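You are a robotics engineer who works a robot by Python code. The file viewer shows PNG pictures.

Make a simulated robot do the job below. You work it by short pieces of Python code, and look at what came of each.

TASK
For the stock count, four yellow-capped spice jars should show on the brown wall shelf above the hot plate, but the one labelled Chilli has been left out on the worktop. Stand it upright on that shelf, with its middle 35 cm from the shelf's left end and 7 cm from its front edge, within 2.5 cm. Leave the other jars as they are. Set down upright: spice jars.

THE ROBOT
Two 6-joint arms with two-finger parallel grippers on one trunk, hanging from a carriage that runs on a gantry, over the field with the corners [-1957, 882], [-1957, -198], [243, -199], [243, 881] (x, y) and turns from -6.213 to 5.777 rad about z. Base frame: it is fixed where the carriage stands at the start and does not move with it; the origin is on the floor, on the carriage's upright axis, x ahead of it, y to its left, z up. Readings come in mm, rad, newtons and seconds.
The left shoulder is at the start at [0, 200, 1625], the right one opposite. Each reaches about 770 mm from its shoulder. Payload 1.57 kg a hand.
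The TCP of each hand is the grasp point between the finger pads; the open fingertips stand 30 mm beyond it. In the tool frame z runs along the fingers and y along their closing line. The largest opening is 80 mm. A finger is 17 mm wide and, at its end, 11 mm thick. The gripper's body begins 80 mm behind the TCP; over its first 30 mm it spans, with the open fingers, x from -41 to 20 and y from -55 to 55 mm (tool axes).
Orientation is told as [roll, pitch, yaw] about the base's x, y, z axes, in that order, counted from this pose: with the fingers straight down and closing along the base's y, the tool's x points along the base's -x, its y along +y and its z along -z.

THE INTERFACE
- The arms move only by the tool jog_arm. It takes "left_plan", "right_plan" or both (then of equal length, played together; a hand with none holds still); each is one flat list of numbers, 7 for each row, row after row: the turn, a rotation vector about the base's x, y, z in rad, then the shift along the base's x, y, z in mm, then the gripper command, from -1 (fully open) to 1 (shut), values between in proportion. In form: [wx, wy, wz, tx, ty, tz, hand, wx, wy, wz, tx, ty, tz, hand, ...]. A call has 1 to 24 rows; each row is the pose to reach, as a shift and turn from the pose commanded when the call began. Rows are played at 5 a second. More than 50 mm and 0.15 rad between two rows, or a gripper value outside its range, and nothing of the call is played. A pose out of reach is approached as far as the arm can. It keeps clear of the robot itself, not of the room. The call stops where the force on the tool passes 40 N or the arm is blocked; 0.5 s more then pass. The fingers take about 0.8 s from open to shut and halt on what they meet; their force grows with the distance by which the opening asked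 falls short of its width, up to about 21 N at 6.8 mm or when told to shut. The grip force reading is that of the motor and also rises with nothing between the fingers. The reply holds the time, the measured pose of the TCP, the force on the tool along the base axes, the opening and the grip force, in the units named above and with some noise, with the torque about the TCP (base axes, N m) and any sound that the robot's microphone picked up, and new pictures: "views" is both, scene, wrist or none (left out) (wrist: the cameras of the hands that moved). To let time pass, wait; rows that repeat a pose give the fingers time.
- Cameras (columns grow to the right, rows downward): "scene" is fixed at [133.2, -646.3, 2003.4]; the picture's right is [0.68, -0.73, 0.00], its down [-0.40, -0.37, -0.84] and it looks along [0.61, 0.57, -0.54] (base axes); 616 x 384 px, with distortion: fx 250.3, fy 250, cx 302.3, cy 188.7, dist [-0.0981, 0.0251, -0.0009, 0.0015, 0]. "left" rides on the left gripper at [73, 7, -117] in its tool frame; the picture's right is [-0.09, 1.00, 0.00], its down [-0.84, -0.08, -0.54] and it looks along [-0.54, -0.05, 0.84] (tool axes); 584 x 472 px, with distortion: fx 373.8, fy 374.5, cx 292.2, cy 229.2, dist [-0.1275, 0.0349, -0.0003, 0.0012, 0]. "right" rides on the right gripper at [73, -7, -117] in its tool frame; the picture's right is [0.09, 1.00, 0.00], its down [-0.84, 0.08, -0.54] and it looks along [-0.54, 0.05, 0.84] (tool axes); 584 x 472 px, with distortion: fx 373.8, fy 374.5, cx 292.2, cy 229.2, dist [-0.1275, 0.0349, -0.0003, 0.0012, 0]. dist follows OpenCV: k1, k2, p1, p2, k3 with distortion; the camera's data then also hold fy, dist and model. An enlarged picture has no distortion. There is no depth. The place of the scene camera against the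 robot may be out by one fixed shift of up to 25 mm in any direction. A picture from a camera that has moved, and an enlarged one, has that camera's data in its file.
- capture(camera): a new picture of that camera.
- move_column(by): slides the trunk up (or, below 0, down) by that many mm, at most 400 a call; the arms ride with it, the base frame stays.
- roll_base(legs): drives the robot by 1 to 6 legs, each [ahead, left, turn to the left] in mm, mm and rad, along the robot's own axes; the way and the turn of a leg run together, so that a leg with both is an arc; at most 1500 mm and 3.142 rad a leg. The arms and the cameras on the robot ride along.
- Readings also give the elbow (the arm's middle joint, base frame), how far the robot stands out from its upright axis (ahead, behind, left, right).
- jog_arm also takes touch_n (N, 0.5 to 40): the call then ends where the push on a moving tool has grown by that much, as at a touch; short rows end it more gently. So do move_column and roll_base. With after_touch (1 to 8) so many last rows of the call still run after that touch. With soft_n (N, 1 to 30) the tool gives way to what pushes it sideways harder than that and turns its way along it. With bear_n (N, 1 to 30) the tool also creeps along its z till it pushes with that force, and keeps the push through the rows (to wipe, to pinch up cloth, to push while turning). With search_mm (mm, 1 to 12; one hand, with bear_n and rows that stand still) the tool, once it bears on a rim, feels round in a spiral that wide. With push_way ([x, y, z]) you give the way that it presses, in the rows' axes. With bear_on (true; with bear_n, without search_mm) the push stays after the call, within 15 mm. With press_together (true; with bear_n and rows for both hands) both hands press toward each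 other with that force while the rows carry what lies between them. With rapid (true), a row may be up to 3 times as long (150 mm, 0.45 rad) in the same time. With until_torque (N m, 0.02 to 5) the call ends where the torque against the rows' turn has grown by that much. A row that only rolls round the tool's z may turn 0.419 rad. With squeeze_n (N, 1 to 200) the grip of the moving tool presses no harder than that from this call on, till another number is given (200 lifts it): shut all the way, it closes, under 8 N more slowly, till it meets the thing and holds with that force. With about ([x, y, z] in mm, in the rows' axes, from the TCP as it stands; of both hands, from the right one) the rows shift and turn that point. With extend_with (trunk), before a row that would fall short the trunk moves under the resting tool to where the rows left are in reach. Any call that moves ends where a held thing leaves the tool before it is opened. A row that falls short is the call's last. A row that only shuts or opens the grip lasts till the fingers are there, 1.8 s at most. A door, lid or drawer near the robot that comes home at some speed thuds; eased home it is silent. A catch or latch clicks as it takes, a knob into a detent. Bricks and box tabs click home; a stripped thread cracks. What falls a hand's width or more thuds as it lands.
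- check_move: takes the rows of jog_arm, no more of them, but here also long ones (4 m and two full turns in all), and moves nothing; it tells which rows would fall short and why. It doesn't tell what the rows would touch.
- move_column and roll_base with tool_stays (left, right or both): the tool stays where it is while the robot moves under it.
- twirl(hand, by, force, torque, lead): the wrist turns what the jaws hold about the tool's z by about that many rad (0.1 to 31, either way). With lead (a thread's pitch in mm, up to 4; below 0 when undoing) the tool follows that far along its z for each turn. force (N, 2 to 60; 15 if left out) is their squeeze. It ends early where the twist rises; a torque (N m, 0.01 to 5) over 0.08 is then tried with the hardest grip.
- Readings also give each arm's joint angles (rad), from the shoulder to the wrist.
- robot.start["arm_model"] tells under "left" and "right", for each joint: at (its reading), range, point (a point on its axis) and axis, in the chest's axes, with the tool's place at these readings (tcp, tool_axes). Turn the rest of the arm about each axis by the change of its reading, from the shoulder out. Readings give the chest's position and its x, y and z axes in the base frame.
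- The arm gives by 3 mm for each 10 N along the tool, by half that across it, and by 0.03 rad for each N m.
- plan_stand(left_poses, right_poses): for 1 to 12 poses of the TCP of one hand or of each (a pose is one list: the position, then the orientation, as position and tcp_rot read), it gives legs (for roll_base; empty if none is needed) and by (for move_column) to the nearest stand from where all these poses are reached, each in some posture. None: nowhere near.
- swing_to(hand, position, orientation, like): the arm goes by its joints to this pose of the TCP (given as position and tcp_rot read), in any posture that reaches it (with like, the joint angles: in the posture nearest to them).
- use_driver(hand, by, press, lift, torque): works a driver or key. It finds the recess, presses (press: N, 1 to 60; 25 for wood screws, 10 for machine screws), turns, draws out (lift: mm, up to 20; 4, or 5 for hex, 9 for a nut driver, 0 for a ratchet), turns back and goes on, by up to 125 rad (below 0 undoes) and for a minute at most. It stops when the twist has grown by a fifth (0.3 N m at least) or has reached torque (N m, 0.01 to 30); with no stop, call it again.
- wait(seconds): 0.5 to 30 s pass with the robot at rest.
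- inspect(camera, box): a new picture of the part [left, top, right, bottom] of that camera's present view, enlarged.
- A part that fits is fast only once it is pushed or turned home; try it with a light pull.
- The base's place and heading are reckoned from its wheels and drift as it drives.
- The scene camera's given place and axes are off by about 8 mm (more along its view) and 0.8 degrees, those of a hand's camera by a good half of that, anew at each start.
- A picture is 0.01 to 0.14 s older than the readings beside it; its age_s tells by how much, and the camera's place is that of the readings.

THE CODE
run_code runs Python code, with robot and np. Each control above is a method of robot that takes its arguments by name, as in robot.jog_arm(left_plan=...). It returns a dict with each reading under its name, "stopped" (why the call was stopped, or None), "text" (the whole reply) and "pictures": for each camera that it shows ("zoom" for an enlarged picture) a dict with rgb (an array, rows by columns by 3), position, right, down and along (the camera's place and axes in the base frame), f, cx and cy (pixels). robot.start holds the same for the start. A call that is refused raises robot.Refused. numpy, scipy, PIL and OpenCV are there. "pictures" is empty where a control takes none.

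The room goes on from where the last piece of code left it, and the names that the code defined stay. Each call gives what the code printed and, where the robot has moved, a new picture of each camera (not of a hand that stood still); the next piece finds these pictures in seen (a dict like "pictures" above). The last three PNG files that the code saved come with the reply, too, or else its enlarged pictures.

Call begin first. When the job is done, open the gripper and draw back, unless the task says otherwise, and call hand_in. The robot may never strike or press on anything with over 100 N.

Request:
begin()

```text
The code runs in /workdir/runs/start0.
clock: 0.0
left_position: [229.7, 198.2, 1000.4]
left_tcp_rot: [0.001, -0.501, 0.0]
left_contact_force: [0.6, -0.3, 0.5]
left_ft_torque: [-0.02, -0.01, -0.03]
left_grip_width: 79.9
left_grip_force: 0.1
left_joint angles: [0.0, -0.36, 0.0, 1.478, 0.0, -0.618, 0.0]
left_elbow: [-75.1, 200.1, 1328.8]
right_position: [362.8, -163.8, 1000.1]
right_tcp_rot: [0.0, 0.0, 0.0]
right_contact_force: [-0.7, -0.4, -0.5]
right_ft_torque: [0.0, 0.03, -0.04]
right_grip_width: 80.0
right_grip_force: 0.1
right_joint angles: [-0.099, 0.565, 0.0, 0.396, 0.0, -0.96, 0.099]
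right_elbow: [189.9, -177.6, 1388.7]
trunk travel left (down, up): [-625.0, 11.0]
robot x, y, heading: [2.0, -0.0, 0.0]
stands out: [403.0, 135.0, 263.0, 269.0]
chest position: [0.3, -1.3, 1624.9]
chest axes: [[1.0, 0.0, 0.0], [0.0, 1.0, 0.0], [0.0, 0.0, 1.0]]
at 0 s; pictures: scene, right, left
```

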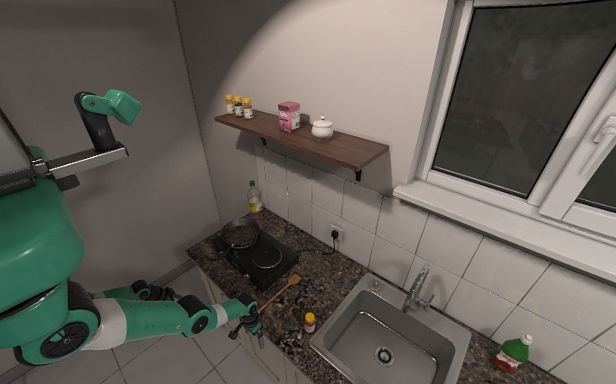

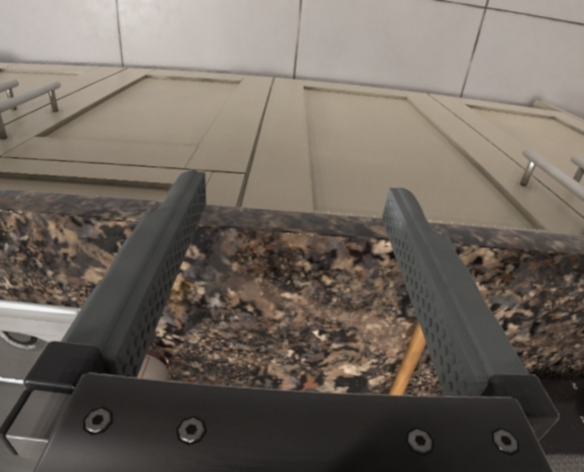

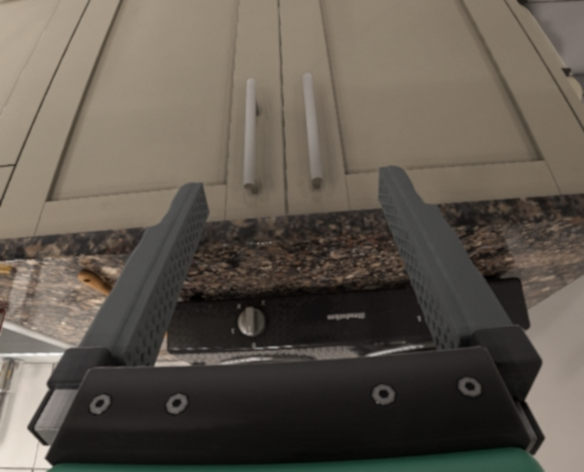

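```python
print(robot.start.keys())
for k,p in robot.start['pictures'].items():
    print(k,{a:b for a,b in p.items() if a!='rgb'})
print(robot.start['arm_model'])
r1=robot.inspect(camera='scene',box=[200,80,410,200])
r2=robot.inspect(camera='scene',box=[240,260,400,360])
print(r1['text'])
print({a:b for a,b in r1['pictures']['zoom'].items() if a!='rgb'}, r1['pictures']['zoom']['rgb'].shape)
```

```text
dict_keys(['stopped', 'text', 'clock', 'left_position', 'left_tcp_rot', 'left_contact_force', 'left_ft_torque', 'left_grip_width', 'left_grip_force', 'left_joint angles', 'left_elbow', 'right_position', 'right_tcp_rot', 'right_contact_force', 'right_ft_torque', 'right_grip_width', 'right_grip_force', 'right_joint angles', 'right_elbow', 'trunk travel left (down, up)', 'robot x, y, heading', 'stands out', 'chest position', 'chest axes', 'pictures', 'arm_model'])
scene {'position': array([ 133.2, -646.3, 2003.4]), 'right': array([ 0.683 , -0.7304,  0.    ]), 'down': array([-0.3955, -0.3698, -0.8408]), 'along': array([ 0.6141,  0.5742, -0.5414]), 'f': 250.3, 'cx': 302.3, 'cy': 188.7, 'fy': 250.0, 'dist': array([-0.0981,  0.0251, -0.0009,  0.0015,  0.    ]), 'model': 'radial', 'age_s': 0.054}
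right {'position': array([ 287.9, -169.5, 1116.7]), 'right': array([-9.180e-02,  9.958e-01,  7.000e-04]), 'down': array([0.837 , 0.0768, 0.5417]), 'along': array([ 0.5393,  0.0503, -0.8406]), 'f': 373.8, 'cx': 292.2, 'cy': 229.2, 'fy': 374.5, 'dist': array([-0.1275,  0.0349, -0.0003,  0.0012,  0.    ]), 'model': 'radial', 'age_s': 0.023}
left {'position': array([ 109.1,  205.8, 1068.3]), 'right': array([0.0802, 0.9957, 0.0453]), 'down': array([ 0.4736, -0.0781,  0.8773]), 'along': array([ 0.8771, -0.0489, -0.4779]), 'f': 373.8, 'cx': 292.2, 'cy': 229.2, 'fy': 374.5, 'dist': array([-0.1275,  0.0349, -0.0003,  0.0012,  0.    ]), 'model': 'radial', 'age_s': 0.017}
{'left': {'at': [-0.00017, -0.36041, 0.0, 1.47899, -0.00017, -0.61854, 0.00017], 'range': [[-1.8675, 1.8675], [-1.15192, 2.16421], [0.0, 0.0], [0.03491, 2.56563], [-2.86234, 2.86234], [-0.95993, 2.00713], [-3.00197, 3.00197]], 'point': [[0.0, 199.6, 95.2], [0.0, 199.6, 0.0], [-32.0, 199.6, -85.0], [-75.5, 199.6, -295.2], [-22.5, 199.6, -358.1], [121.3, 199.5, -428.0], [154.9, 199.5, -489.4]], 'axis': [[0.0, 0.0, 1.0], [-0.0003, -1.0, 0.0], [0.0, 0.0, 0.0], [-0.0003, -1.0, 0.0], [-0.8995, 0.0002, 0.4369], [-0.0003, -1.0, -0.0001], [-0.4795, 0.0001, 0.8775]], 'slides': [False, False, False, False, False, False, False], 'tcp': [229.2, 199.5, -625.4], 'tool_axes': [[-0.8775, 0.0001, -0.4795], [0.0001, 1.0, 0.0], [0.4795, -0.0001, -0.8775]]}, 'right': {'at': [-0.09879, 0.56479, 0.0, 0.39532, 0.0, -0.95993, 0.09879], 'range': [[-1.8675, 1.8675], [-1.15192, 2.16421], [0.0, 0.0], [0.03491, 2.56563], [-2.86234, 2.86234], [-0.95993, 2.00713], [-3.00197, 3.00197]], 'point': [[0.0, -199.6, 95.2], [0.0, -199.6, 0.0], [48.4, -194.8, -76.7], [189.4, -180.8, -238.0], [231.7, -176.6, -308.5], [362.0, -163.7, -400.2], [362.0, -163.7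, -470.2]], 'axis': [[0.0, 0.0, -1.0], [0.0987, -0.9951, 0.0], [0.0, 0.0, 0.0], [0.0987, -0.9951, 0.0], [0.8152, 0.0808, -0.5734], [0.0987, -0.9951, 0.0], [0.0001, 0.0, -1.0]], 'slides': [False, False, False, False, False, False, False], 'tcp': [362.0, -163.7, -625.2], 'tool_axes': [[-1.0, 0.0, -0.0001], [0.0, 1.0, 0.0], [0.0001, 0.0, -1.0]]}}
2.83 times; it has an f, cx and cy of its own
{'position': array([ 133.2, -646.3, 2003.4]), 'right': array([ 0.683 , -0.7304,  0.    ]), 'down': array([-0.3955, -0.3698, -0.8408]), 'along': array([ 0.6141,  0.5742, -0.5414]), 'f': 709.5, 'cx': 300.5, 'cy': 335.7, 'age_s': 0.054} (385, 616, 3)
at 0 s; pictures: 002_zoom.png, 003_zoom.png
```

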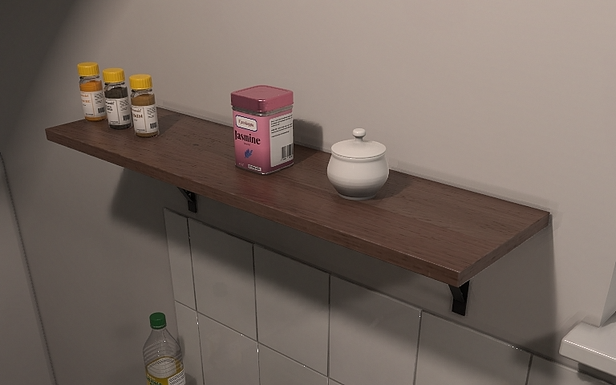

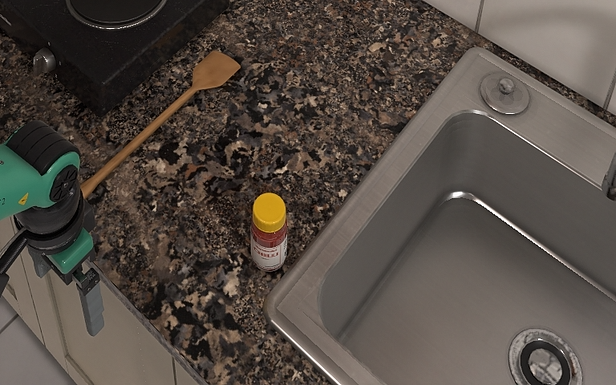

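```python
import cv2
from scipy.spatial.transform import Rotation as Rot
from PIL import Image
np.set_printoptions(precision=3,suppress=True)
def ray(p,u,v):
    fy=p.get('fy',p['f'])
    if 'dist' in p and p['dist'] is not None:
        K=np.array([[p['f'],0,p['cx']],[0,fy,p['cy']],[0,0,1.]])
        x,y=cv2.undistortPointsIter(np.array([[[u,v]]],float),K,np.array(p['dist'],float),None,None,(3,100,1e-9))[0,0]
    else:
        x,y=(u-p['cx'])/p['f'],(v-p['cy'])/fy
    d=x*np.array(p['right'])+y*np.array(p['down'])+np.array(p['along'])
    return np.array(p['position'],float),d/np.linalg.norm(d)
def onplane(p,u,v,val,ax=2):
    o,d=ray(p,u,v); return o+d*(val-o[ax])/d[ax]
def proj(p,X):
    X=np.atleast_2d(X)-np.array(p['position'])
    c=np.c_[X@p['right'],X@p['down'],X@p['along']]
    K=np.array([[p['f'],0,p['cx']],[0,p.get('fy',p['f']),p['cy']],[0,0,1.]])
    d=np.array(p['dist'],float) if 'dist' in p else np.zeros(5)
    return cv2.projectPoints(c.reshape(-1,1,3),np.zeros(3),np.zeros(3),K,d)[0].reshape(-1,2)
def tri(obs):
    A=np.zeros((3,3));b=np.zeros(3);rs=[]
    for p,u,v in obs:
        o,d=ray(p,u,v);M=np.eye(3)-np.outer(d,d);A+=M;b+=M@o;rs.append((o,M))
    X=np.linalg.solve(A,b)
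    return X,[round(float(np.linalg.norm(M@(X-o))),1) for o,M in rs]
z1=r1['pictures']['zoom'];z2=r2['pictures']['zoom']
for z in (850,880,900,920):
    print(z,'jar',onplane(z2,268,259,z),'edge',onplane(z2,110,283,z),onplane(z2,200,378,z),'back',onplane(z2,440,8,z))
for z in (1450,1500,1550,1600):
    print(z,[onplane(z1,*q,z) for q in [(46,128),(461,272),(551,212)]])
r3=robot.inspect(camera='scene',box=[280,295,345,345])
r4=robot.inspect(camera='scene',box=[205,80,305,140])
```

```text
850 jar [ 583.971 -269.315  850.   ] edge [ 427.742 -144.708  850.   ] [ 431.759 -300.354  850.   ] back [1081.428 -209.185  850.   ]
880 jar [ 572.247 -279.121  880.   ] edge [ 420.081 -157.754  880.   ] [ 423.994 -309.352  880.   ] back [1056.765 -220.555  880.   ]
900 jar [ 564.43  -285.658  900.   ] edge [ 414.974 -166.452  900.   ] [ 418.817 -315.351  900.   ] back [1040.322 -228.134  900.   ]
920 jar [ 556.614 -292.195  920.   ] edge [ 409.866 -175.15   920.   ] [ 413.64  -321.349  920.   ] back [1023.88  -235.714  920.   ]
1450 [array([1042.001, 1123.851, 1450.   ]), array([1088.309, -121.096, 1450.   ]), array([1428.643, -112.542, 1450.   ])]
1500 [array([ 959.89 ,  963.917, 1500.   ]), array([1002.015, -168.548, 1500.   ]), array([1311.599, -160.768, 1500.   ])]
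1550 [array([ 877.779,  803.982, 1550.   ]), array([ 915.72 , -216.001, 1550.   ]), array([1194.555, -208.993, 1550.   ])]
1600 [array([ 795.669,  644.048, 1600.   ]), array([ 829.425, -263.453, 1600.   ]), array([1077.511, -257.218, 1600.   ])]
at 0 s; pictures: 004_zoom.png, 005_zoom.png
```

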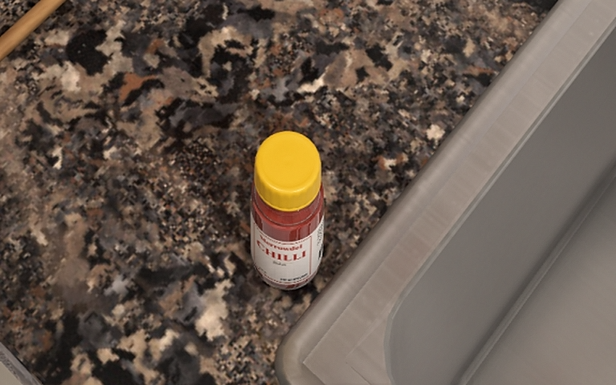

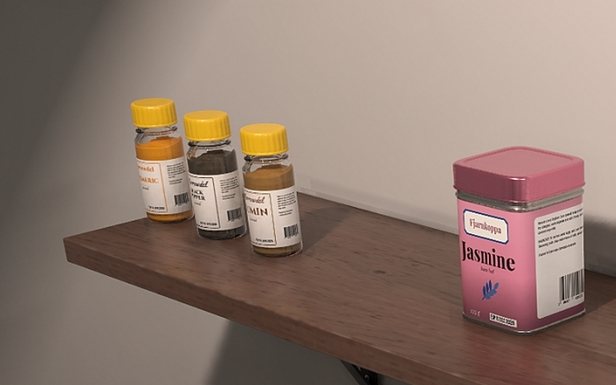

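```python
from scipy.optimize import least_squares
AM=robot.start['arm_model']
R0=np.array([[-1,0,0],[0,1,0],[0,0,-1.]])
def rpy2R(r): return Rot.from_euler('xyz',r).as_matrix()@R0
def R2rpy(R): return Rot.from_matrix(R@R0.T).as_euler('xyz')
def fk(h,q,full=False):
    m=AM[h];R=np.eye(3);t=np.zeros(3);pts=[]
    for i in range(7):
        a=np.array(m['axis'][i],float);p=np.array(m['point'][i],float)
        pts.append(R@p+t)
        if np.linalg.norm(a)<.5: continue
        Ri=Rot.from_rotvec(a/np.linalg.norm(a)*(q[i]-m['at'][i])).as_matrix()
        t=t+R@(p-Ri@p);R=R@Ri
    P=R@np.array(m['tcp'])+t;RR=R@np.array(m['tool_axes']).T
    return (P,RR,np.array(pts)) if full else (P,RR)
idx=[0,1,3,4,5,6]
def ik(h,P,R,chest,seeds=None,n=25):
    rg=np.array(AM[h]['range'])[idx];out=[]
    rng=np.random.default_rng(0)
    S=[np.array(s)[idx] for s in seeds] if seeds is not None else [rng.uniform(rg[:,0],rg[:,1]) for _ in range(n)]
    for s in S:
        def f(x):
            q=np.zeros(7);q[idx]=x;p,r=fk(h,q)
            return np.r_[(p+chest-P)/300,Rot.from_matrix(r@R.T).as_rotvec()]
        s=np.clip(s,rg[:,0]+1e-4,rg[:,1]-1e-4)
        o=least_squares(f,s,bounds=(rg[:,0],rg[:,1]),max_nfev=60)
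        if np.linalg.norm(o.fun)<3e-3:
            q=np.zeros(7);q[idx]=o.x
            if not any(np.abs(q-k).max()<.05 for k in out): out.append(q)
    return out
def toolR(yaw,down,camup=True):
    z=np.array([np.cos(yaw)*np.cos(down),np.sin(yaw)*np.cos(down),-np.sin(down)])
    y=np.array([-np.sin(yaw),np.cos(yaw),0.])
    if camup: y=-y
    return np.c_[np.cross(y,z),y,z]
print(fk('left',robot.start['left_joint angles']), rpy2R(robot.start['left_tcp_rot']))
import time
t=time.time()
for h,sy in (('right',-200),('left',200)):
  for down in (0,0.35):
    for dy in (0,-150,150):
        print(h,'shelf',down,dy,[q.round(2).tolist() for q in ik(h,np.array([860,sy+dy,1680]),toolR(0,down),np.array([180,0,1625]),n=8)])
print(time.time()-t)
```

```text
(array([ 229.236,  199.517, -625.549]), array([[-0.878,  0.   ,  0.479],
       [-0.   ,  1.   , -0.   ],
       [-0.479, -0.   , -0.878]])) [[-0.877 -0.     0.48 ]
 [ 0.     1.     0.001]
 [-0.48   0.001 -0.877]]
right shelf 0 0 []
right shelf 0 -150 [[0.32, 1.16, 0.0, 1.21, 0.43, -0.85, 2.84], [0.32, 1.16, 0.0, 1.21, -2.71, 0.85, -0.3]]
right shelf 0 150 [[-0.32, 1.16, 0.0, 1.21, 2.71, 0.85, 0.29]]
right shelf 0.35 0 []
right shelf 0.35 -150 [[0.31, 1.42, 0.0, 0.95, -2.83, 1.18, -0.23]]
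right shelf 0.35 150 [[-0.31, 1.42, 0.0, 0.96, 2.83, 1.19, 0.23]]
left shelf 0 0 []
left shelf 0 -150 [[-0.32, 1.16, 0.0, 1.21, 2.71, 0.85, 0.3]]
left shelf 0 150 [[0.32, 1.16, 0.0, 1.21, 0.43, -0.85, 2.84], [0.32, 1.16, 0.0, 1.21, -2.71, 0.85, -0.3]]
left shelf 0.35 0 []
left shelf 0.35 -150 [[-0.31, 1.42, 0.0, 0.95, 2.83, 1.18, 0.23]]
left shelf 0.35 150 [[0.31, 1.42, 0.0, 0.95, -2.83, 1.18, -0.23]]
9.611324787139893
at 0 s; pictures: none, as the robot has not moved
```

```python
S=dict(robot.start)
def upd(r):
    for k,v in r.items():
        if k not in('pictures','text'): S[k]=v
    return r
def show(r,h='right'):
    print('stopped',r['stopped'],'|',{k.replace(h+'_',''):r[k] for k in r if k.startswith(h+'_')},'base',r.get('robot x, y, heading'),'chest',r.get('chest position'))
def pose(h): return np.array(S[h+'_position'],float),rpy2R(S[h+'_tcp_rot'])
def rows(h,P=None,R=None,g=-1,step=35,astep=0.1,d=None,hold=0):
    p,r=pose(h)
    d=np.array(d,float) if d is not None else (np.array(P,float)-p if P is not None else np.zeros(3))
    w=Rot.from_matrix(R@r.T).as_rotvec() if R is not None else np.zeros(3)
    n=max(1,int(np.ceil(max(np.linalg.norm(d)/step,np.linalg.norm(w)/astep))))
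    out=[]
    for i in list(range(1,n+1))+[n]*hold: out+=list(w*i/n)+list(d*i/n)+[g]
    return [float(x) for x in out]
L=rows('left',d=[-130,0,30])
print(robot.check_move(left_plan=L)['text'])
Rr=rows('right',P=[430,-164,1330],R=rpy2R([0,-1.0,0]))
print(robot.check_move(right_plan=Rr)['text'])
ch=np.array(S['chest position'])
for P,yaw,dn in (([560,-150,1400],-0.35,0.2),([560,-100,1750],-0.2,0.1),([600,0,1780],0.0,0.0),([560,60,1780],0.2,0.0)):
    print(P,[q.round(2).tolist() for q in ik('right',np.array(P),toolR(yaw,dn),ch,seeds=[[-.3,1,0,1.2,2.6,.9,.3]])])
```

```text
every row is in reach
right hand would fall short: row 1, 2, 3, 4, 5, 6, 7, 8, 9, 10 (row 1: joint 5 at its end (1 is at the shoulder); short by 34.0 mm and 0.105 rad; no clear posture reaches the last pose from here; it does with the tool turned by [-0.14, 0.0, -0.227] rad about the base axes; with extend_with the robot looks for a place from which the rows are in reach)
[560, -150, 1400] [[-0.34, 0.41, 0.0, 1.66, 2.28, 0.97, 0.75]]
[560, -100, 1750] [[-0.4, 1.2, 0.0, 1.76, 2.54, 1.52, 0.1]]
[600, 0, 1780] [[-0.49, 1.3, 0.0, 1.43, 2.61, 1.21, 0.2]]
[560, 60, 1780] [[-0.57, 1.27, 0.0, 1.57, 2.76, 1.28, 0.11]]
at 0 s; pictures: scene
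```

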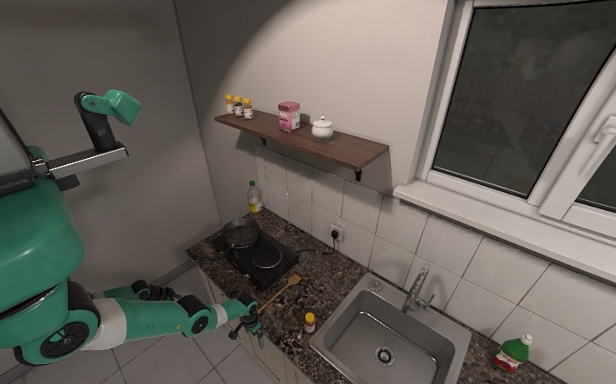

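```python
def jrows(h,q1,n,g=-1,verbose=True):
    q0=np.array(S[h+'_joint angles']);p0,r0=fk(h,q0);A=np.array(S['chest axes']).T;ch=np.array(S['chest position']);out=[]
    for i in range(1,n+1):
        p,r=fk(h,q0+(np.array(q1)-q0)*i/n)
        out+=list(A@Rot.from_matrix(r@r0.T).as_rotvec())+list(A@(p-p0))+[g]
        if verbose and (i%3==0 or i==n): print(i,(A@p+ch).round(0),(A@r[:,2]).round(2))
    return [float(x) for x in out]
Rr=jrows('right',[-0.15,0.3,0,1.6,0,-0.6,0.1],18)
print(robot.check_move(right_plan=Rr)['text'])
```

```text
3 [ 423. -155. 1026.] [ 0.21  0.02 -0.98]
6 [ 475. -146. 1066.] [ 0.42  0.05 -0.91]
9 [ 518. -136. 1119.] [ 0.6   0.08 -0.8 ]
12 [ 548. -128. 1182.] [ 0.76  0.1  -0.65]
15 [ 564. -121. 1253.] [ 0.87  0.12 -0.47]
18 [ 565. -115. 1330.] [ 0.95  0.14 -0.27]
every row is in reach
at 0 s; pictures: scene
```

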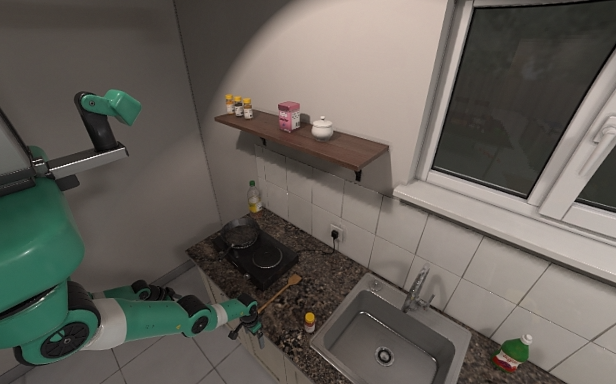

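```python
r=upd(robot.jog_arm(left_plan=L));show(r,'left')
r=upd(robot.jog_arm(right_plan=Rr));show(r)
```

```text
stopped None | {'position': [99.2, 200.1, 1031.1], 'tcp_rot': [0.003, -0.501, 0.0], 'contact_force': [0.2, 0.0, -0.7], 'ft_torque': [-0.02, -0.01, 0.01], 'grip_width': 79.9, 'grip_force': 0.1, 'joint angles': [-0.063, -0.771, 0.0, 1.765, -0.066, -0.496, 0.113], 'elbow': [-184.8, 208.5, 1383.8]} base [2.0, -0.0, 0.0] chest [0.3, -1.3, 1624.7]
stopped None | {'position': [566.6, -114.3, 1333.2], 'tcp_rot': [0.334, -1.278, -0.199], 'contact_force': [0.3, 0.6, 0.5], 'ft_torque': [-0.03, 0.01, 0.03], 'grip_width': 80.0, 'grip_force': 0.2, 'joint angles': [-0.15, 0.311, 0.0, 1.6, 0.002, -0.618, 0.098], 'elbow': [120.8, -184.0, 1343.6]} base [2.0, -0.0, 0.0] chest [0.3, -1.3, 1624.6]
at 6 s; pictures: scene, right, left
```

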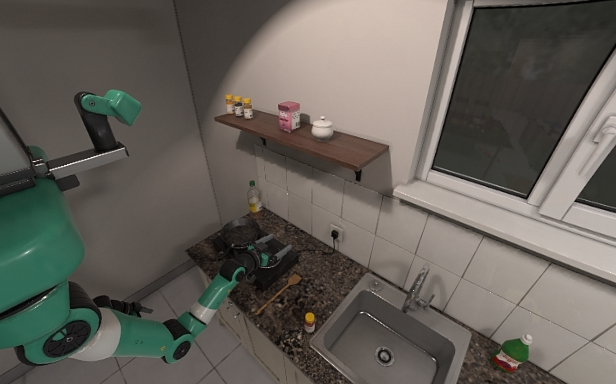

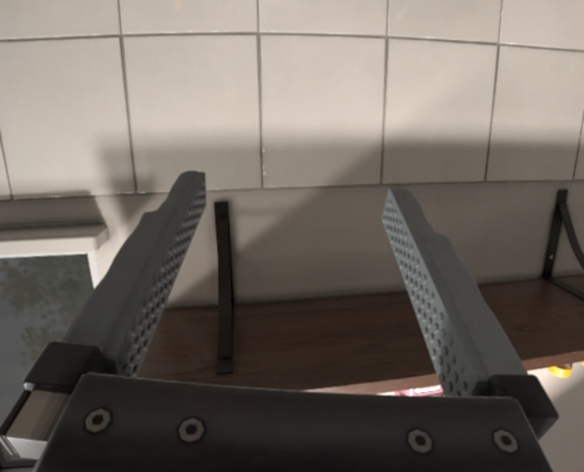

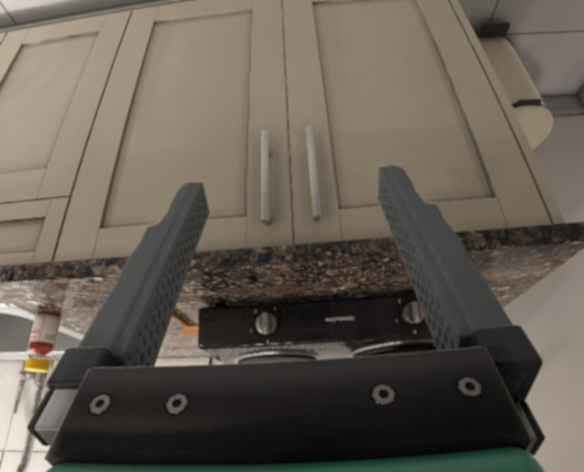

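```python
pl0=seen['left'];pr0=seen['right'];z3=r3['pictures']['zoom'];z4=r4['pictures']['zoom']
print('cap top',tri([(z3,288,161),(pl0,35,371)]))
print('tile corner',tri([(z1,420,311),(pr0,136,192)]))
r=upd(robot.swing_to(hand='right',position=[560,-150,1400],orientation=R2rpy(toolR(-0.35,0.2)).tolist(),like=[-0.34,0.41,0.0,1.66,2.28,0.97,0.75]));show(r)
```

```text
cap top (array([ 570.328, -279.68 , 1006.724]), [4.5, 4.5])
tile corner (array([ 898.392, -211.991, 1426.301]), [65.9, 65.9])
stopped None | {'position': [560.2, -149.4, 1398.2], 'tcp_rot': [-0.015, 1.371, 2.775], 'contact_force': [-0.5, 0.0, -0.8], 'ft_torque': [0.03, -0.03, -0.01], 'grip_width': 80.0, 'grip_force': 0.1, 'joint angles': [-0.344, 0.414, 0.0, 1.656, 2.276, 0.97, 0.754], 'elbow': [143.9, -147.6, 1362.7]} base [2.0, -0.0, 0.0] chest [0.3, -1.3, 1624.6]
at 9 s; pictures: scene, right
```

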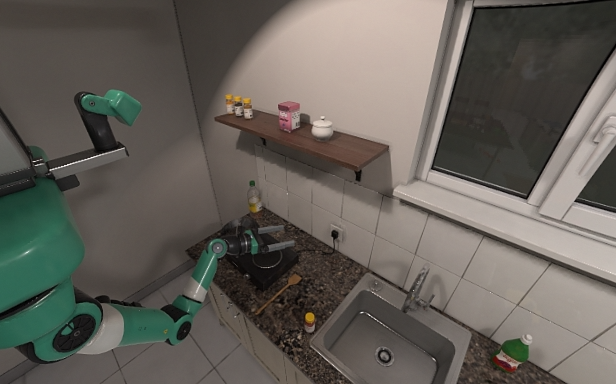

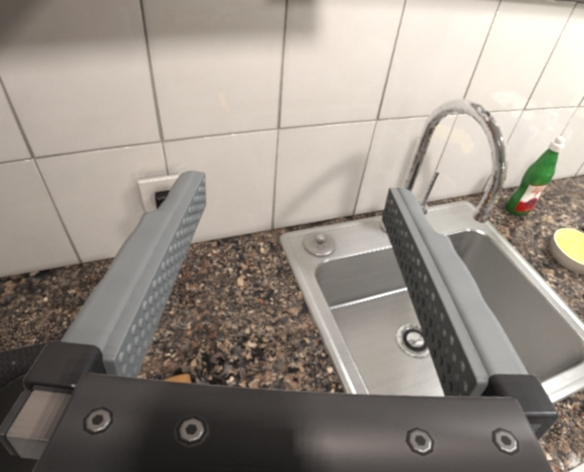

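```python
def go(h,P=None,R=None,g=-1,check=True,**kw):
    rk={k:kw.pop(k) for k in ('step','astep','d','hold') if k in kw}
    pl=rows(h,P,R,g,**rk)
    if check:
        t=robot.check_move(**{h+'_plan':pl})['text']
        if 'every row is in reach' not in t:
            print('NOT MOVED:',t);raise RuntimeError('unreachable')
    r=upd(robot.jog_arm(**{h+'_plan':pl},**kw));show(r,h);return r
pr1=seen['right']
r=go('right',[560,-100,1790],toolR(-0.2,0.0))
```

```text
stopped None | {'position': [559.7, -103.3, 1790.4], 'tcp_rot': [0.188, 1.567, 3.132], 'contact_force': [-0.2, 0.6, -0.1], 'ft_torque': [0.03, 0.0, 0.02], 'grip_width': 80.0, 'grip_force': 0.1, 'joint angles': [-0.393, 1.262, 0.0, 1.73, 2.546, 1.45, 0.084], 'elbow': [277.3, -85.0, 1562.7]} base [2.0, -0.0, 0.0] chest [0.3, -1.3, 1624.6]
at 12 s; pictures: scene, right
```

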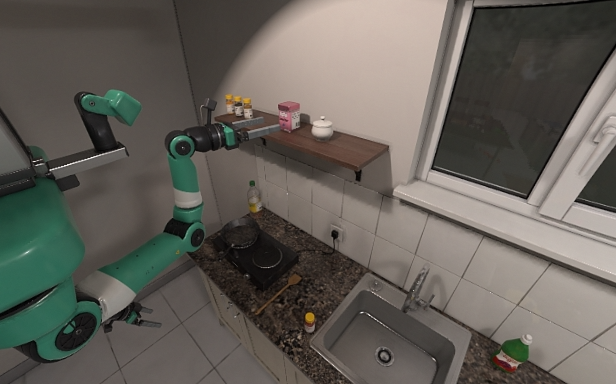

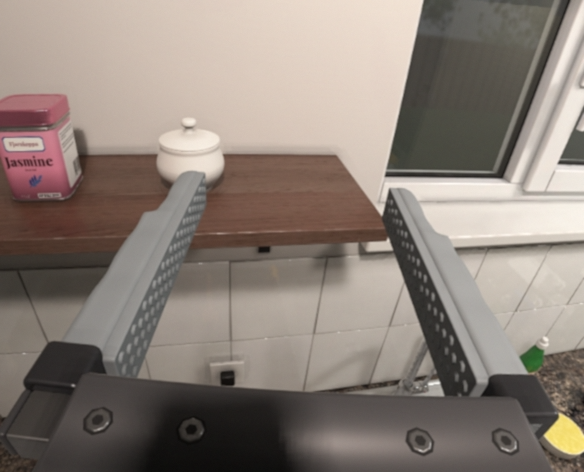

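```python
pA=seen['right']
print('back right',tri([(z1,551,212),(pA,337,154)]))
print('knob',tri([(z1,359,132),(pA,188,122)]))
r=go('right',[560,-100,1730],toolR(-0.2,0.0))
zA=robot.inspect(camera='right',box=[130,50,420,230])['pictures']['zoom']
pA2=robot.capture(camera='right')['pictures']['right']
r=go('right',[560,110,1740],toolR(0.33,0.0))
zB=robot.inspect(camera='right',box=[50,30,340,250])['pictures']['zoom']
```

```text
back right (array([1008.495, -286.061, 1632.893]), [3.1, 3.1])
knob (array([ 888.138,  -49.75 , 1719.077]), [4.3, 4.3])
stopped None | {'position': [560.7, -97.0, 1731.2], 'tcp_rot': [2.541, 1.563, -0.798], 'contact_force': [-0.6, 0.5, 0.4], 'ft_torque': [0.0, -0.02, -0.02], 'grip_width': 80.0, 'grip_force': 0.0, 'joint angles': [-0.405, 1.073, 0.0, 1.829, 2.525, 1.368, 0.133], 'elbow': [258.9, -88.7, 1509.4]} base [2.0, -0.0, 0.0] chest [0.3, -1.3, 1624.7]
stopped None | {'position': [558.9, 109.1, 1738.5], 'tcp_rot': [0.295, 1.567, -2.522], 'contact_force': [0.2, 0.3, -0.4], 'ft_torque': [0.0, 0.02, -0.01], 'grip_width': 80.0, 'grip_force': 0.1, 'joint angles': [-0.6, 1.171, 0.0, 1.55, 2.843, 1.169, 0.119], 'elbow': [241.4, -36.4, 1538.1]} base [2.0, -0.0, 0.0] chest [0.3, -1.3, 1624.6]
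at 14 s; pictures: scene, right, 021_zoom.png, 025_zoom.png
```

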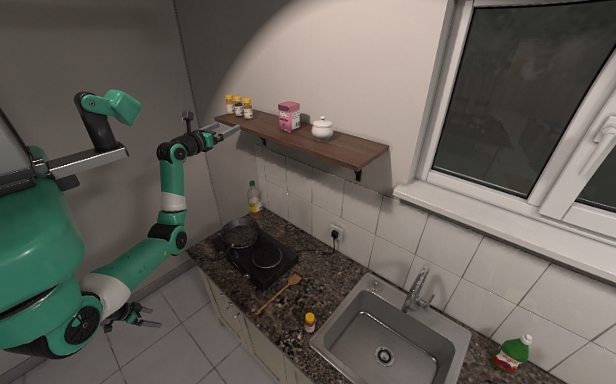

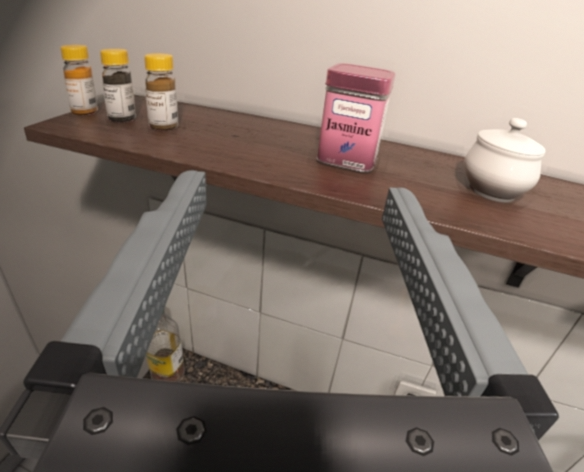

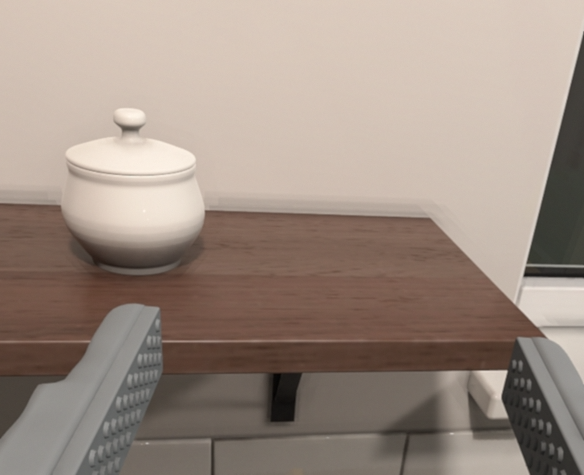

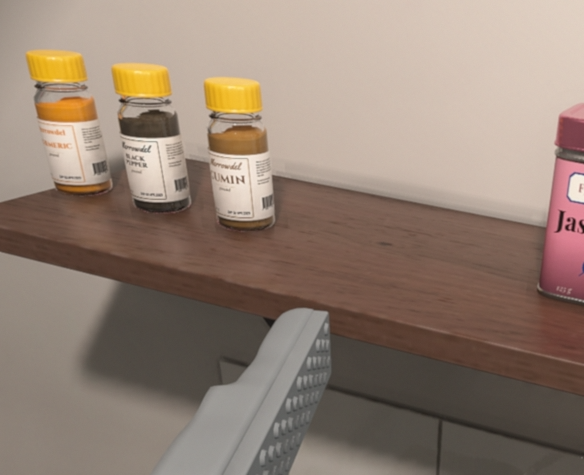

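```python
pB=seen['right']
zB2=robot.inspect(camera='right',box=[10,90,130,180])['pictures']['zoom']
print('knob',tri([(pA,188,122),(zA,129,115),(pB,518,123)]), tri([(z1,359,132),(zA,129,115),(pB,518,123)]))
print('front-left',tri([(z4,64,238),(pB,25,127)]))
print('back right',tri([(z1,551,212),(zA,428,217)]))
print('caps',tri([(z4,152,102),(zB,55,54)]),tri([(z4,206,115),(zB,140,67)]),tri([(z4,263,128),(zB,233,81)]))
for z in (1625,1635,1645):
    print(z,'FL',onplane(pB,25,127,z),onplane(z4,64,238,z),'front',onplane(zB,250,295,z),onplane(zB,580,366,z),onplane(zA,200,341,z),onplane(zA,510,341,z),'back',onplane(zB,400,200,z),onplane(zA,428,217,z))
```

```text
knob (array([ 916.546,  -48.388, 1715.122]), [0.7, 0.9, 1.2]) (array([ 894.294,  -46.101, 1717.313]), [4.8, 4.0, 5.0])
front-left (array([ 681.887,  421.815, 1677.498]), [8.8, 8.8])
back right (array([1011.521, -284.402, 1629.617]), [1.3, 1.3])
caps (array([ 795.257,  459.057, 1744.523]), [0.4, 0.4]) (array([ 815.674,  417.428, 1739.485]), [2.3, 2.3]) (array([ 830.585,  363.986, 1736.459]), [3.3, 3.3])
1625 FL [ 801.039  591.004 1625.   ] [ 751.724  561.069 1625.   ] front [ 786.915  335.564 1625.   ] [ 797.197  124.519 1625.   ] [ 795.934  -85.161 1625.   ] [ 795.241 -265.912 1625.   ] back [1031.156  346.    1625.   ] [1031.18  -291.537 1625.   ]
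1635 FL [ 781.842  563.461 1635.   ] [ 735.378  529.161 1635.   ] front [ 768.476  321.725 1635.   ] [ 778.206  122.002 1635.   ] [ 776.29   -84.205 1635.   ] [ 775.637 -254.83  1635.   ] back [ 999.613  331.601 1635.   ] [ 998.358 -279.02  1635.   ]
1645 FL [ 762.644  535.918 1645.   ] [ 719.032  497.254 1645.   ] front [ 750.036  307.886 1645.   ] [ 759.214  119.484 1645.   ] [ 756.647  -83.249 1645.   ] [ 756.032 -243.748 1645.   ] back [ 968.07   317.202 1645.   ] [ 965.535 -266.502 1645.   ]
at 14 s; pictures: 027_zoom.png
```

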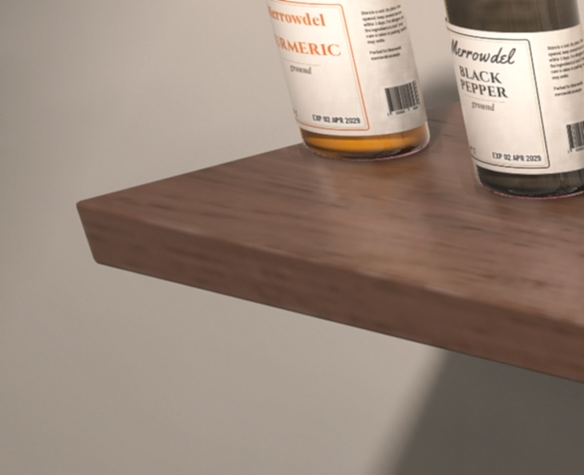

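```python
r=go('right',[540,-150,1560],toolR(-0.35,0.2))
r=go('right',[500,-200,1400],toolR(-0.5,0.5))
r=upd(robot.move_column(by=-200));show(r)
views=[]
def snap(tag=None):
    c=robot.capture(camera='right');p=c['pictures']['right'];views.append(p);return p
p=snap()
print(p['position'],p['along'],proj(p,[[570,-280,1005],[570,-280,900]]))
```

```text
stopped None | {'position': [541.5, -150.2, 1560.7], 'tcp_rot': [-0.018, 1.37, 2.776], 'contact_force': [-0.3, -0.7, 0.8], 'ft_torque': [0.0, -0.05, 0.03], 'grip_width': 80.0, 'grip_force': 0.0, 'joint angles': [-0.356, 0.689, 0.0, 1.976, 2.443, 1.405, 0.309], 'elbow': [204.7, -125.9, 1412.7]} base [2.0, -0.0, 0.0] chest [0.3, -1.3, 1624.6]
stopped None | {'position': [497.8, -200.9, 1399.7], 'tcp_rot': [0.003, 1.07, 2.646], 'contact_force': [0.0, -0.2, -0.3], 'ft_torque': [0.0, 0.02, 0.0], 'grip_width': 80.0, 'grip_force': 0.2, 'joint angles': [-0.283, 0.407, 0.0, 1.97, 2.47, 1.485, 0.508], 'elbow': [143.0, -156.2, 1361.6]} base [2.0, -0.0, 0.0] chest [0.3, -1.3, 1624.7]
stopped None | {'position': [498.5, -199.6, 1198.9], 'tcp_rot': [0.007, 1.073, 2.65], 'contact_force': [-0.1, -0.1, -0.3], 'ft_torque': [0.03, 0.03, -0.02], 'grip_width': 80.0, 'grip_force': 0.0, 'joint angles': [-0.283, 0.41, 0.0, 1.969, 2.47, 1.487, 0.508], 'elbow': [145.4, -157.8, 1160.3]} base [2.0, -0.0, 0.0] chest [0.9, 1.4, 1425.8]
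[ 441.4 -162.3 1320.4] [ 0.398 -0.276 -0.875] [[315.777 234.876]
 [303.71  275.143]]
at 22 s; pictures: scene, right, left
```

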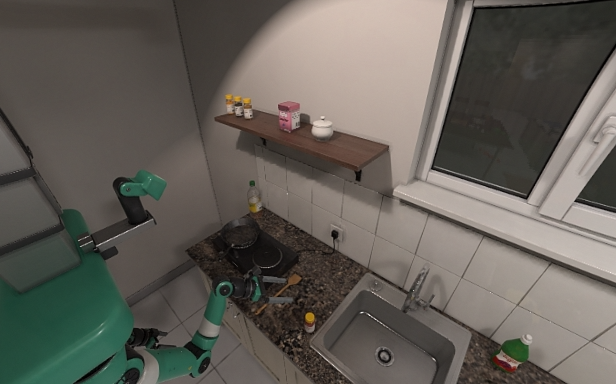

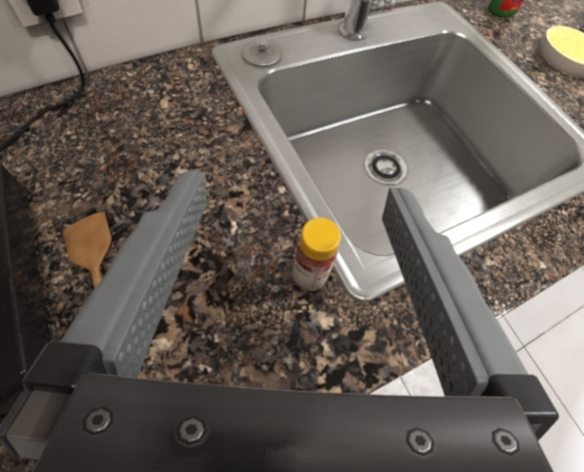

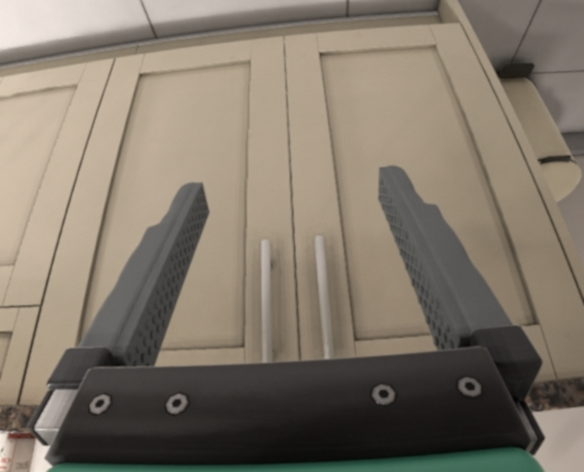

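```python
def rollR(R,a): return R@Rot.from_rotvec([0,0,a]).as_matrix()
poses=[([480,-200,1130],toolR(-0.5,0.25)),
       ([520,-120,1170],rollR(toolR(-0.9,0.5),0.4)),
       ([560,-200,1170],rollR(toolR(-0.5,0.9),0.7)),
       ([520,-280,1170],rollR(toolR(-0.45,0.6),-0.5)),
       ([560,-60,1170],rollR(toolR(-0.1,0.7),0.0)),
       ([480,-200,1170],toolR(-0.5,0.3))]
ch=np.array(S['chest position'])
for P,R in poses: print([q.round(2).tolist() for q in ik('right',np.array(P),R,ch,seeds=[S['right_joint angles']])])
```

```text
[[-0.34, 0.14, 0.0, 1.81, 2.14, 1.04, 0.94]]
[[-0.53, 0.74, 0.0, 1.2, 2.09, 1.63, 1.58]]
[[-0.15, 0.77, 0.0, 1.46, 2.76, 1.65, 1.2]]
[[0.0, 0.43, 0.0, 1.88, 2.77, 1.4, -0.17]]
[[-0.38, 0.64, 0.0, 1.56, 2.77, 1.4, 0.39]]
[[-0.34, 0.2, 0.0, 1.95, 2.27, 1.19, 0.73]]
at 22 s; pictures: none, as the robot has not moved
```

```python
for P,R in poses:
    r=go('right',P,R,hold=1);robot.wait(seconds=0.5);snap()
def sheet(ps,name,cols=3):
    ims=[p['rgb'] for p in ps]
    while len(ims)%cols: ims.append(np.zeros_like(ims[0]))
    Image.fromarray(np.vstack([np.hstack(ims[i:i+cols]) for i in range(0,len(ims),cols)]).astype(np.uint8)).save(name)
sheet(views[1:],'views.png')
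```

```text
stopped None | {'position': [480.2, -198.1, 1133.6], 'tcp_rot': [-0.031, 1.318, 2.608], 'contact_force': [-0.2, 0.7, -0.6], 'ft_torque': [0.01, -0.01, -0.03], 'grip_width': 80.0, 'grip_force': 0.2, 'joint angles': [-0.351, 0.145, 0.0, 1.819, 2.147, 1.056, 0.935], 'elbow': [71.5, -172.6, 1130.4]} base [2.0, -0.0, 0.0] chest [1.0, 1.4, 1425.8]
stopped None | {'position': [519.2, -124.0, 1167.2], 'tcp_rot': [-0.611, 0.944, 1.526], 'contact_force': [1.0, -0.1, -0.1], 'ft_torque': [0.02, 0.03, 0.01], 'grip_width': 80.0, 'grip_force': 0.1, 'joint angles': [-0.527, 0.737, 0.0, 1.192, 2.087, 1.623, 1.585], 'elbow': [197.4, -87.0, 1220.9]} base [2.0, -0.0, 0.0] chest [0.9, 1.4, 1425.8]
stopped None | {'position': [559.8, -197.6, 1170.1], 'tcp_rot': [-0.479, 0.499, 1.821], 'contact_force': [-0.4, 0.1, 0.1], 'ft_torque': [0.01, 0.02, -0.03], 'grip_width': 80.0, 'grip_force': 0.1, 'joint angles': [-0.155, 0.764, 0.0, 1.452, 2.752, 1.644, 1.208], 'elbow': [230.5, -161.9, 1228.7]} base [2.0, -0.0, 0.0] chest [0.9, 1.5, 1425.8]
stopped None | {'position': [519.0, -282.3, 1169.0], 'tcp_rot': [0.61, 0.811, -2.827], 'contact_force': [0.1, -0.1, 0.4], 'ft_torque': [0.02, 0.01, 0.01], 'grip_width': 80.0, 'grip_force': 0.1, 'joint angles': [0.002, 0.428, 0.0, 1.88, 2.766, 1.4, -0.166], 'elbow': [157.9, -197.1, 1159.8]} base [2.0, -0.0, 0.0] chest [0.8, 1.4, 1425.8]
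stopped None | {'position': [561.2, -55.6, 1168.1], 'tcp_rot': [0.005, 0.869, 3.04], 'contact_force': [-0.6, 0.8, 0.5], 'ft_torque': [-0.02, 0.03, 0.02], 'grip_width': 80.0, 'grip_force': 0.1, 'joint angles': [-0.391, 0.656, 0.0, 1.529, 2.761, 1.393, 0.405], 'elbow': [197.4, -119.5, 1207.9]} base [2.0, -0.0, 0.0] chest [0.9, 1.4, 1425.8]
stopped None | {'position': [479.9, -202.7, 1172.5], 'tcp_rot': [-0.004, 1.275, 2.644], 'contact_force': [-0.5, 0.7, 0.2], 'ft_torque': [0.0, -0.01, -0.01], 'grip_width': 80.0, 'grip_force': 0.2, 'joint angles': [-0.33, 0.201, 0.0, 1.962, 2.281, 1.182, 0.719], 'elbow': [90.1, -169.1, 1136.3]} base [2.0, -0.0, 0.0] chest [0.9, 1.4, 1425.8]
at 36 s; pictures: scene, right, views.png
```

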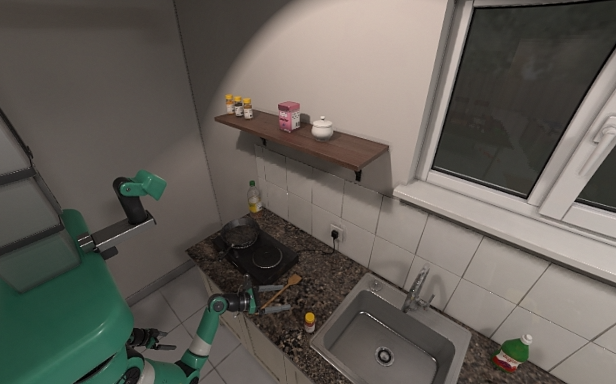

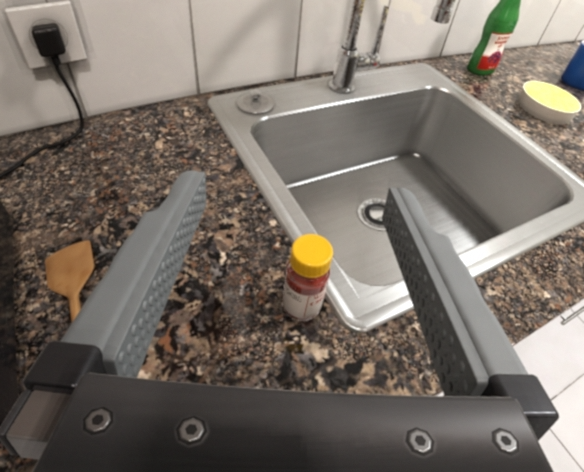

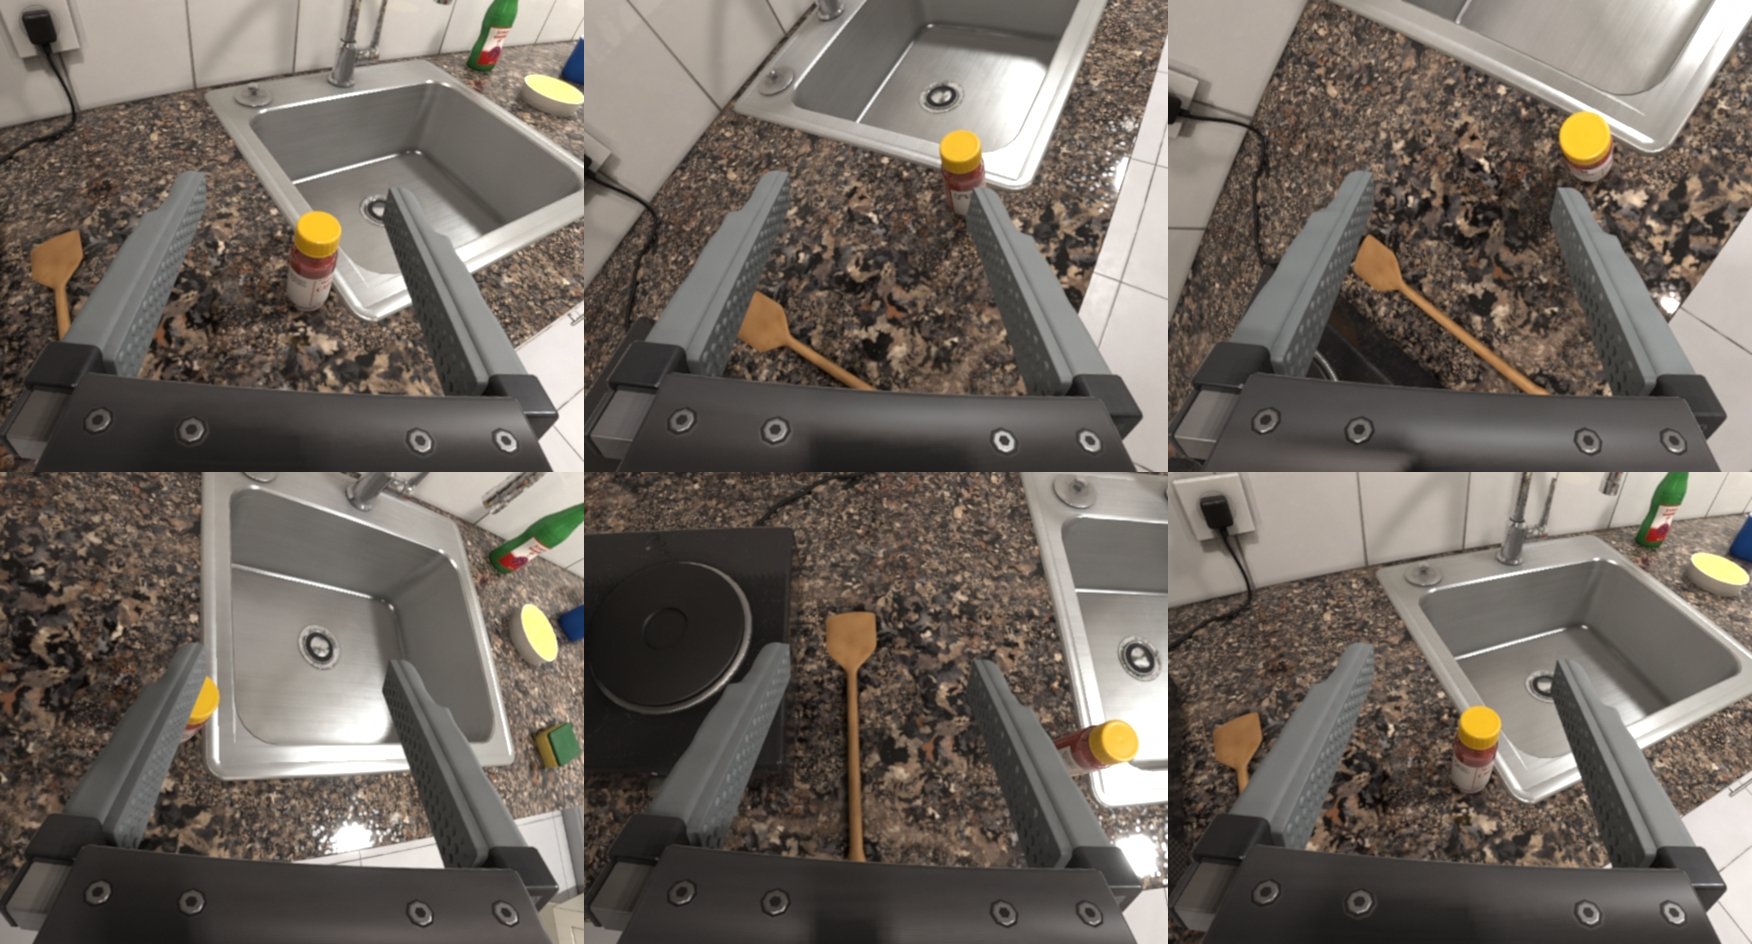

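```python
def rays(p,uv):
    uv=np.asarray(uv,float).reshape(-1,1,2);fy=p.get('fy',p['f'])
    K=np.array([[p['f'],0,p['cx']],[0,fy,p['cy']],[0,0,1.]])
    d=np.array(p['dist'],float) if 'dist' in p else np.zeros(5)
    xy=cv2.undistortPointsIter(uv,K,d,None,None,(3,100,1e-9))[:,0]
    return np.c_[xy,np.ones(len(xy))]
def camR(p): return np.c_[p['right'],p['down'],p['along']]
def corr(p,c):
    q=dict(p);R=camR(p);q['position']=np.array(p['position'])+R@c[3:6];R2=R@Rot.from_rotvec(c[:3]).as_matrix()
    q['right'],q['down'],q['along']=R2.T;return q
gmask=np.full((472,584),255,np.uint8)
cv2.fillPoly(gmask,[np.array([[0,400],[20,340],[65,335],[135,205],[180,162],[215,165],[212,215],[142,370],[432,388],[376,220],[382,180],[415,182],[455,235],[530,365],[565,395],[584,472],[0,472]])],0)
xs=np.arange(420,1000,1.);ys=np.arange(-300,60,1.)
GX,GY=np.meshgrid(xs,ys);G=np.c_[GX.ravel(),GY.ravel(),np.full(GX.size,900.)]
sift=cv2.SIFT_create(4000,contrastThreshold=0.02);feats=[]
for p in views:
    uv=proj(p,G).astype(np.float32);mx=uv[:,0].reshape(GX.shape);my=uv[:,1].reshape(GX.shape)
    im=cv2.remap(cv2.cvtColor(p['rgb'].astype(np.uint8),cv2.COLOR_RGB2GRAY),mx,my,cv2.INTER_CUBIC)
    m=cv2.erode(cv2.remap(gmask,mx,my,cv2.INTER_NEAREST),np.ones((9,9),np.uint8))
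    k,d=sift.detectAndCompute(im,m);xy=np.array([a.pt for a in k])+[xs[0],ys[0]]
    feats.append((xy,d,proj(p,np.c_[xy,np.full(len(xy),900.)])))
M=[]
for i in range(len(views)):
    for j in range(i):
        mm=[a for a,b in cv2.BFMatcher().knnMatch(feats[i][1],feats[j][1],k=2) if a.distance<.75*b.distance]
        a=np.array([m.queryIdx for m in mm]);b=np.array([m.trainIdx for m in mm])
        if len(a)<12: continue
        ok=np.linalg.norm(feats[i][0][a]-feats[j][0][b],axis=1)<25;a=a[ok];b=b[ok]
        if len(a)<12: continue
        H,inl=cv2.findHomography(feats[i][0][a],feats[j][0][b],cv2.RANSAC,1.2);inl=inl[:,0]>0
        a=a[inl][:150];b=b[inl][:150]
        M.append((i,j,rays(views[i],feats[i][2][a]),rays(views[j],feats[j][2][b])));print(i,j,inl.sum(),(feats[i][0][a]-feats[j][0][b]).mean(0))
nv=len(views)
def hit(p,r,z):
    d=r@camR(p).T;o=np.array(p['position']);return (o+d*((z-o[2])/d[:,2])[:,None])[:,:2]
def res(x):
    c=x[:6];z=x[6];e=x[7:].reshape(nv,6);ps=[corr(corr(p,c),e[i]) for i,p in enumerate(views)]
    out=[((hit(ps[i],a,z)-hit(ps[j],b,z))/0.8).ravel() for i,j,a,b in M]
    return np.concatenate(out+[c[:3]/0.008,c[3:]/4,(e[:,:3]/0.002).ravel(),(e[:,3:]/0.6).ravel()])
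o=least_squares(res,np.r_[np.zeros(6),900,np.zeros(6*nv)],x_scale=np.r_[[.01]*3,[4]*3,4,([.002]*3+[.6]*3)*nv])
cov=np.linalg.inv(o.jac.T@o.jac)
np.set_printoptions(precision=4)
print(o.x[:7],np.sqrt(np.diag(cov))[:7],np.sqrt(np.mean(o.fun**2)));print(o.x[7:].reshape(nv,6))
CAL=o.x[:6].copy();ZW=o.x[6];EV=o.x[7:].reshape(nv,6)
np.set_printoptions(precision=2)
```

```text
1 0 1186 [0.889 1.161]
2 0 949 [-2.827  3.749]
2 1 707 [-3.803  2.652]
3 0 1126 [-4.776  9.06 ]
3 1 742 [-5.362  7.953]
3 2 1288 [-0.2    4.338]
4 0 581 [-0.99 -1.07]
4 1 410 [-1.901 -2.234]
4 2 597 [ 1.85  -4.851]
4 3 824 [ 3.079 -9.262]
5 0 1218 [-1.28  -1.276]
5 1 799 [-1.792 -2.288]
5 2 1094 [ 1.455 -5.001]
5 3 1539 [ 3.147 -9.214]
5 4 735 [-0.101 -0.14 ]
6 0 1250 [ 0.873 -0.023]
6 1 1166 [ 0.018 -1.159]
6 2 728 [ 3.787 -3.94 ]
6 3 737 [ 4.881 -8.181]
6 4 393 [1.888 0.99 ]
6 5 748 [1.63  0.895]
[  0.0012  -0.0116   0.0001  -0.0177  -2.7892  -3.3968 911.5268] [0.0013 0.0014 0.0019 0.6597 0.6559 1.2169 1.4086] 0.23141283740742333
[[-0.0013  0.0001 -0.0004 -0.4275  0.9628 -0.1047]
 [ 0.0004  0.0008  0.0003 -0.0106 -0.4544  0.1772]
 [ 0.     -0.0006  0.0006 -0.1979 -0.4642  0.3277]
 [ 0.0014  0.0005 -0.0009  0.104  -0.2205  0.2728]
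 [ 0.0012 -0.0017 -0.0003  0.0748 -0.3666 -0.8145]
 [-0.0013  0.0013  0.0002  0.3989  0.2891  0.3298]
 [-0.0004 -0.0011  0.0005  0.057   0.191  -0.2646]]
at 36 s; pictures: none, as the robot has not moved
```

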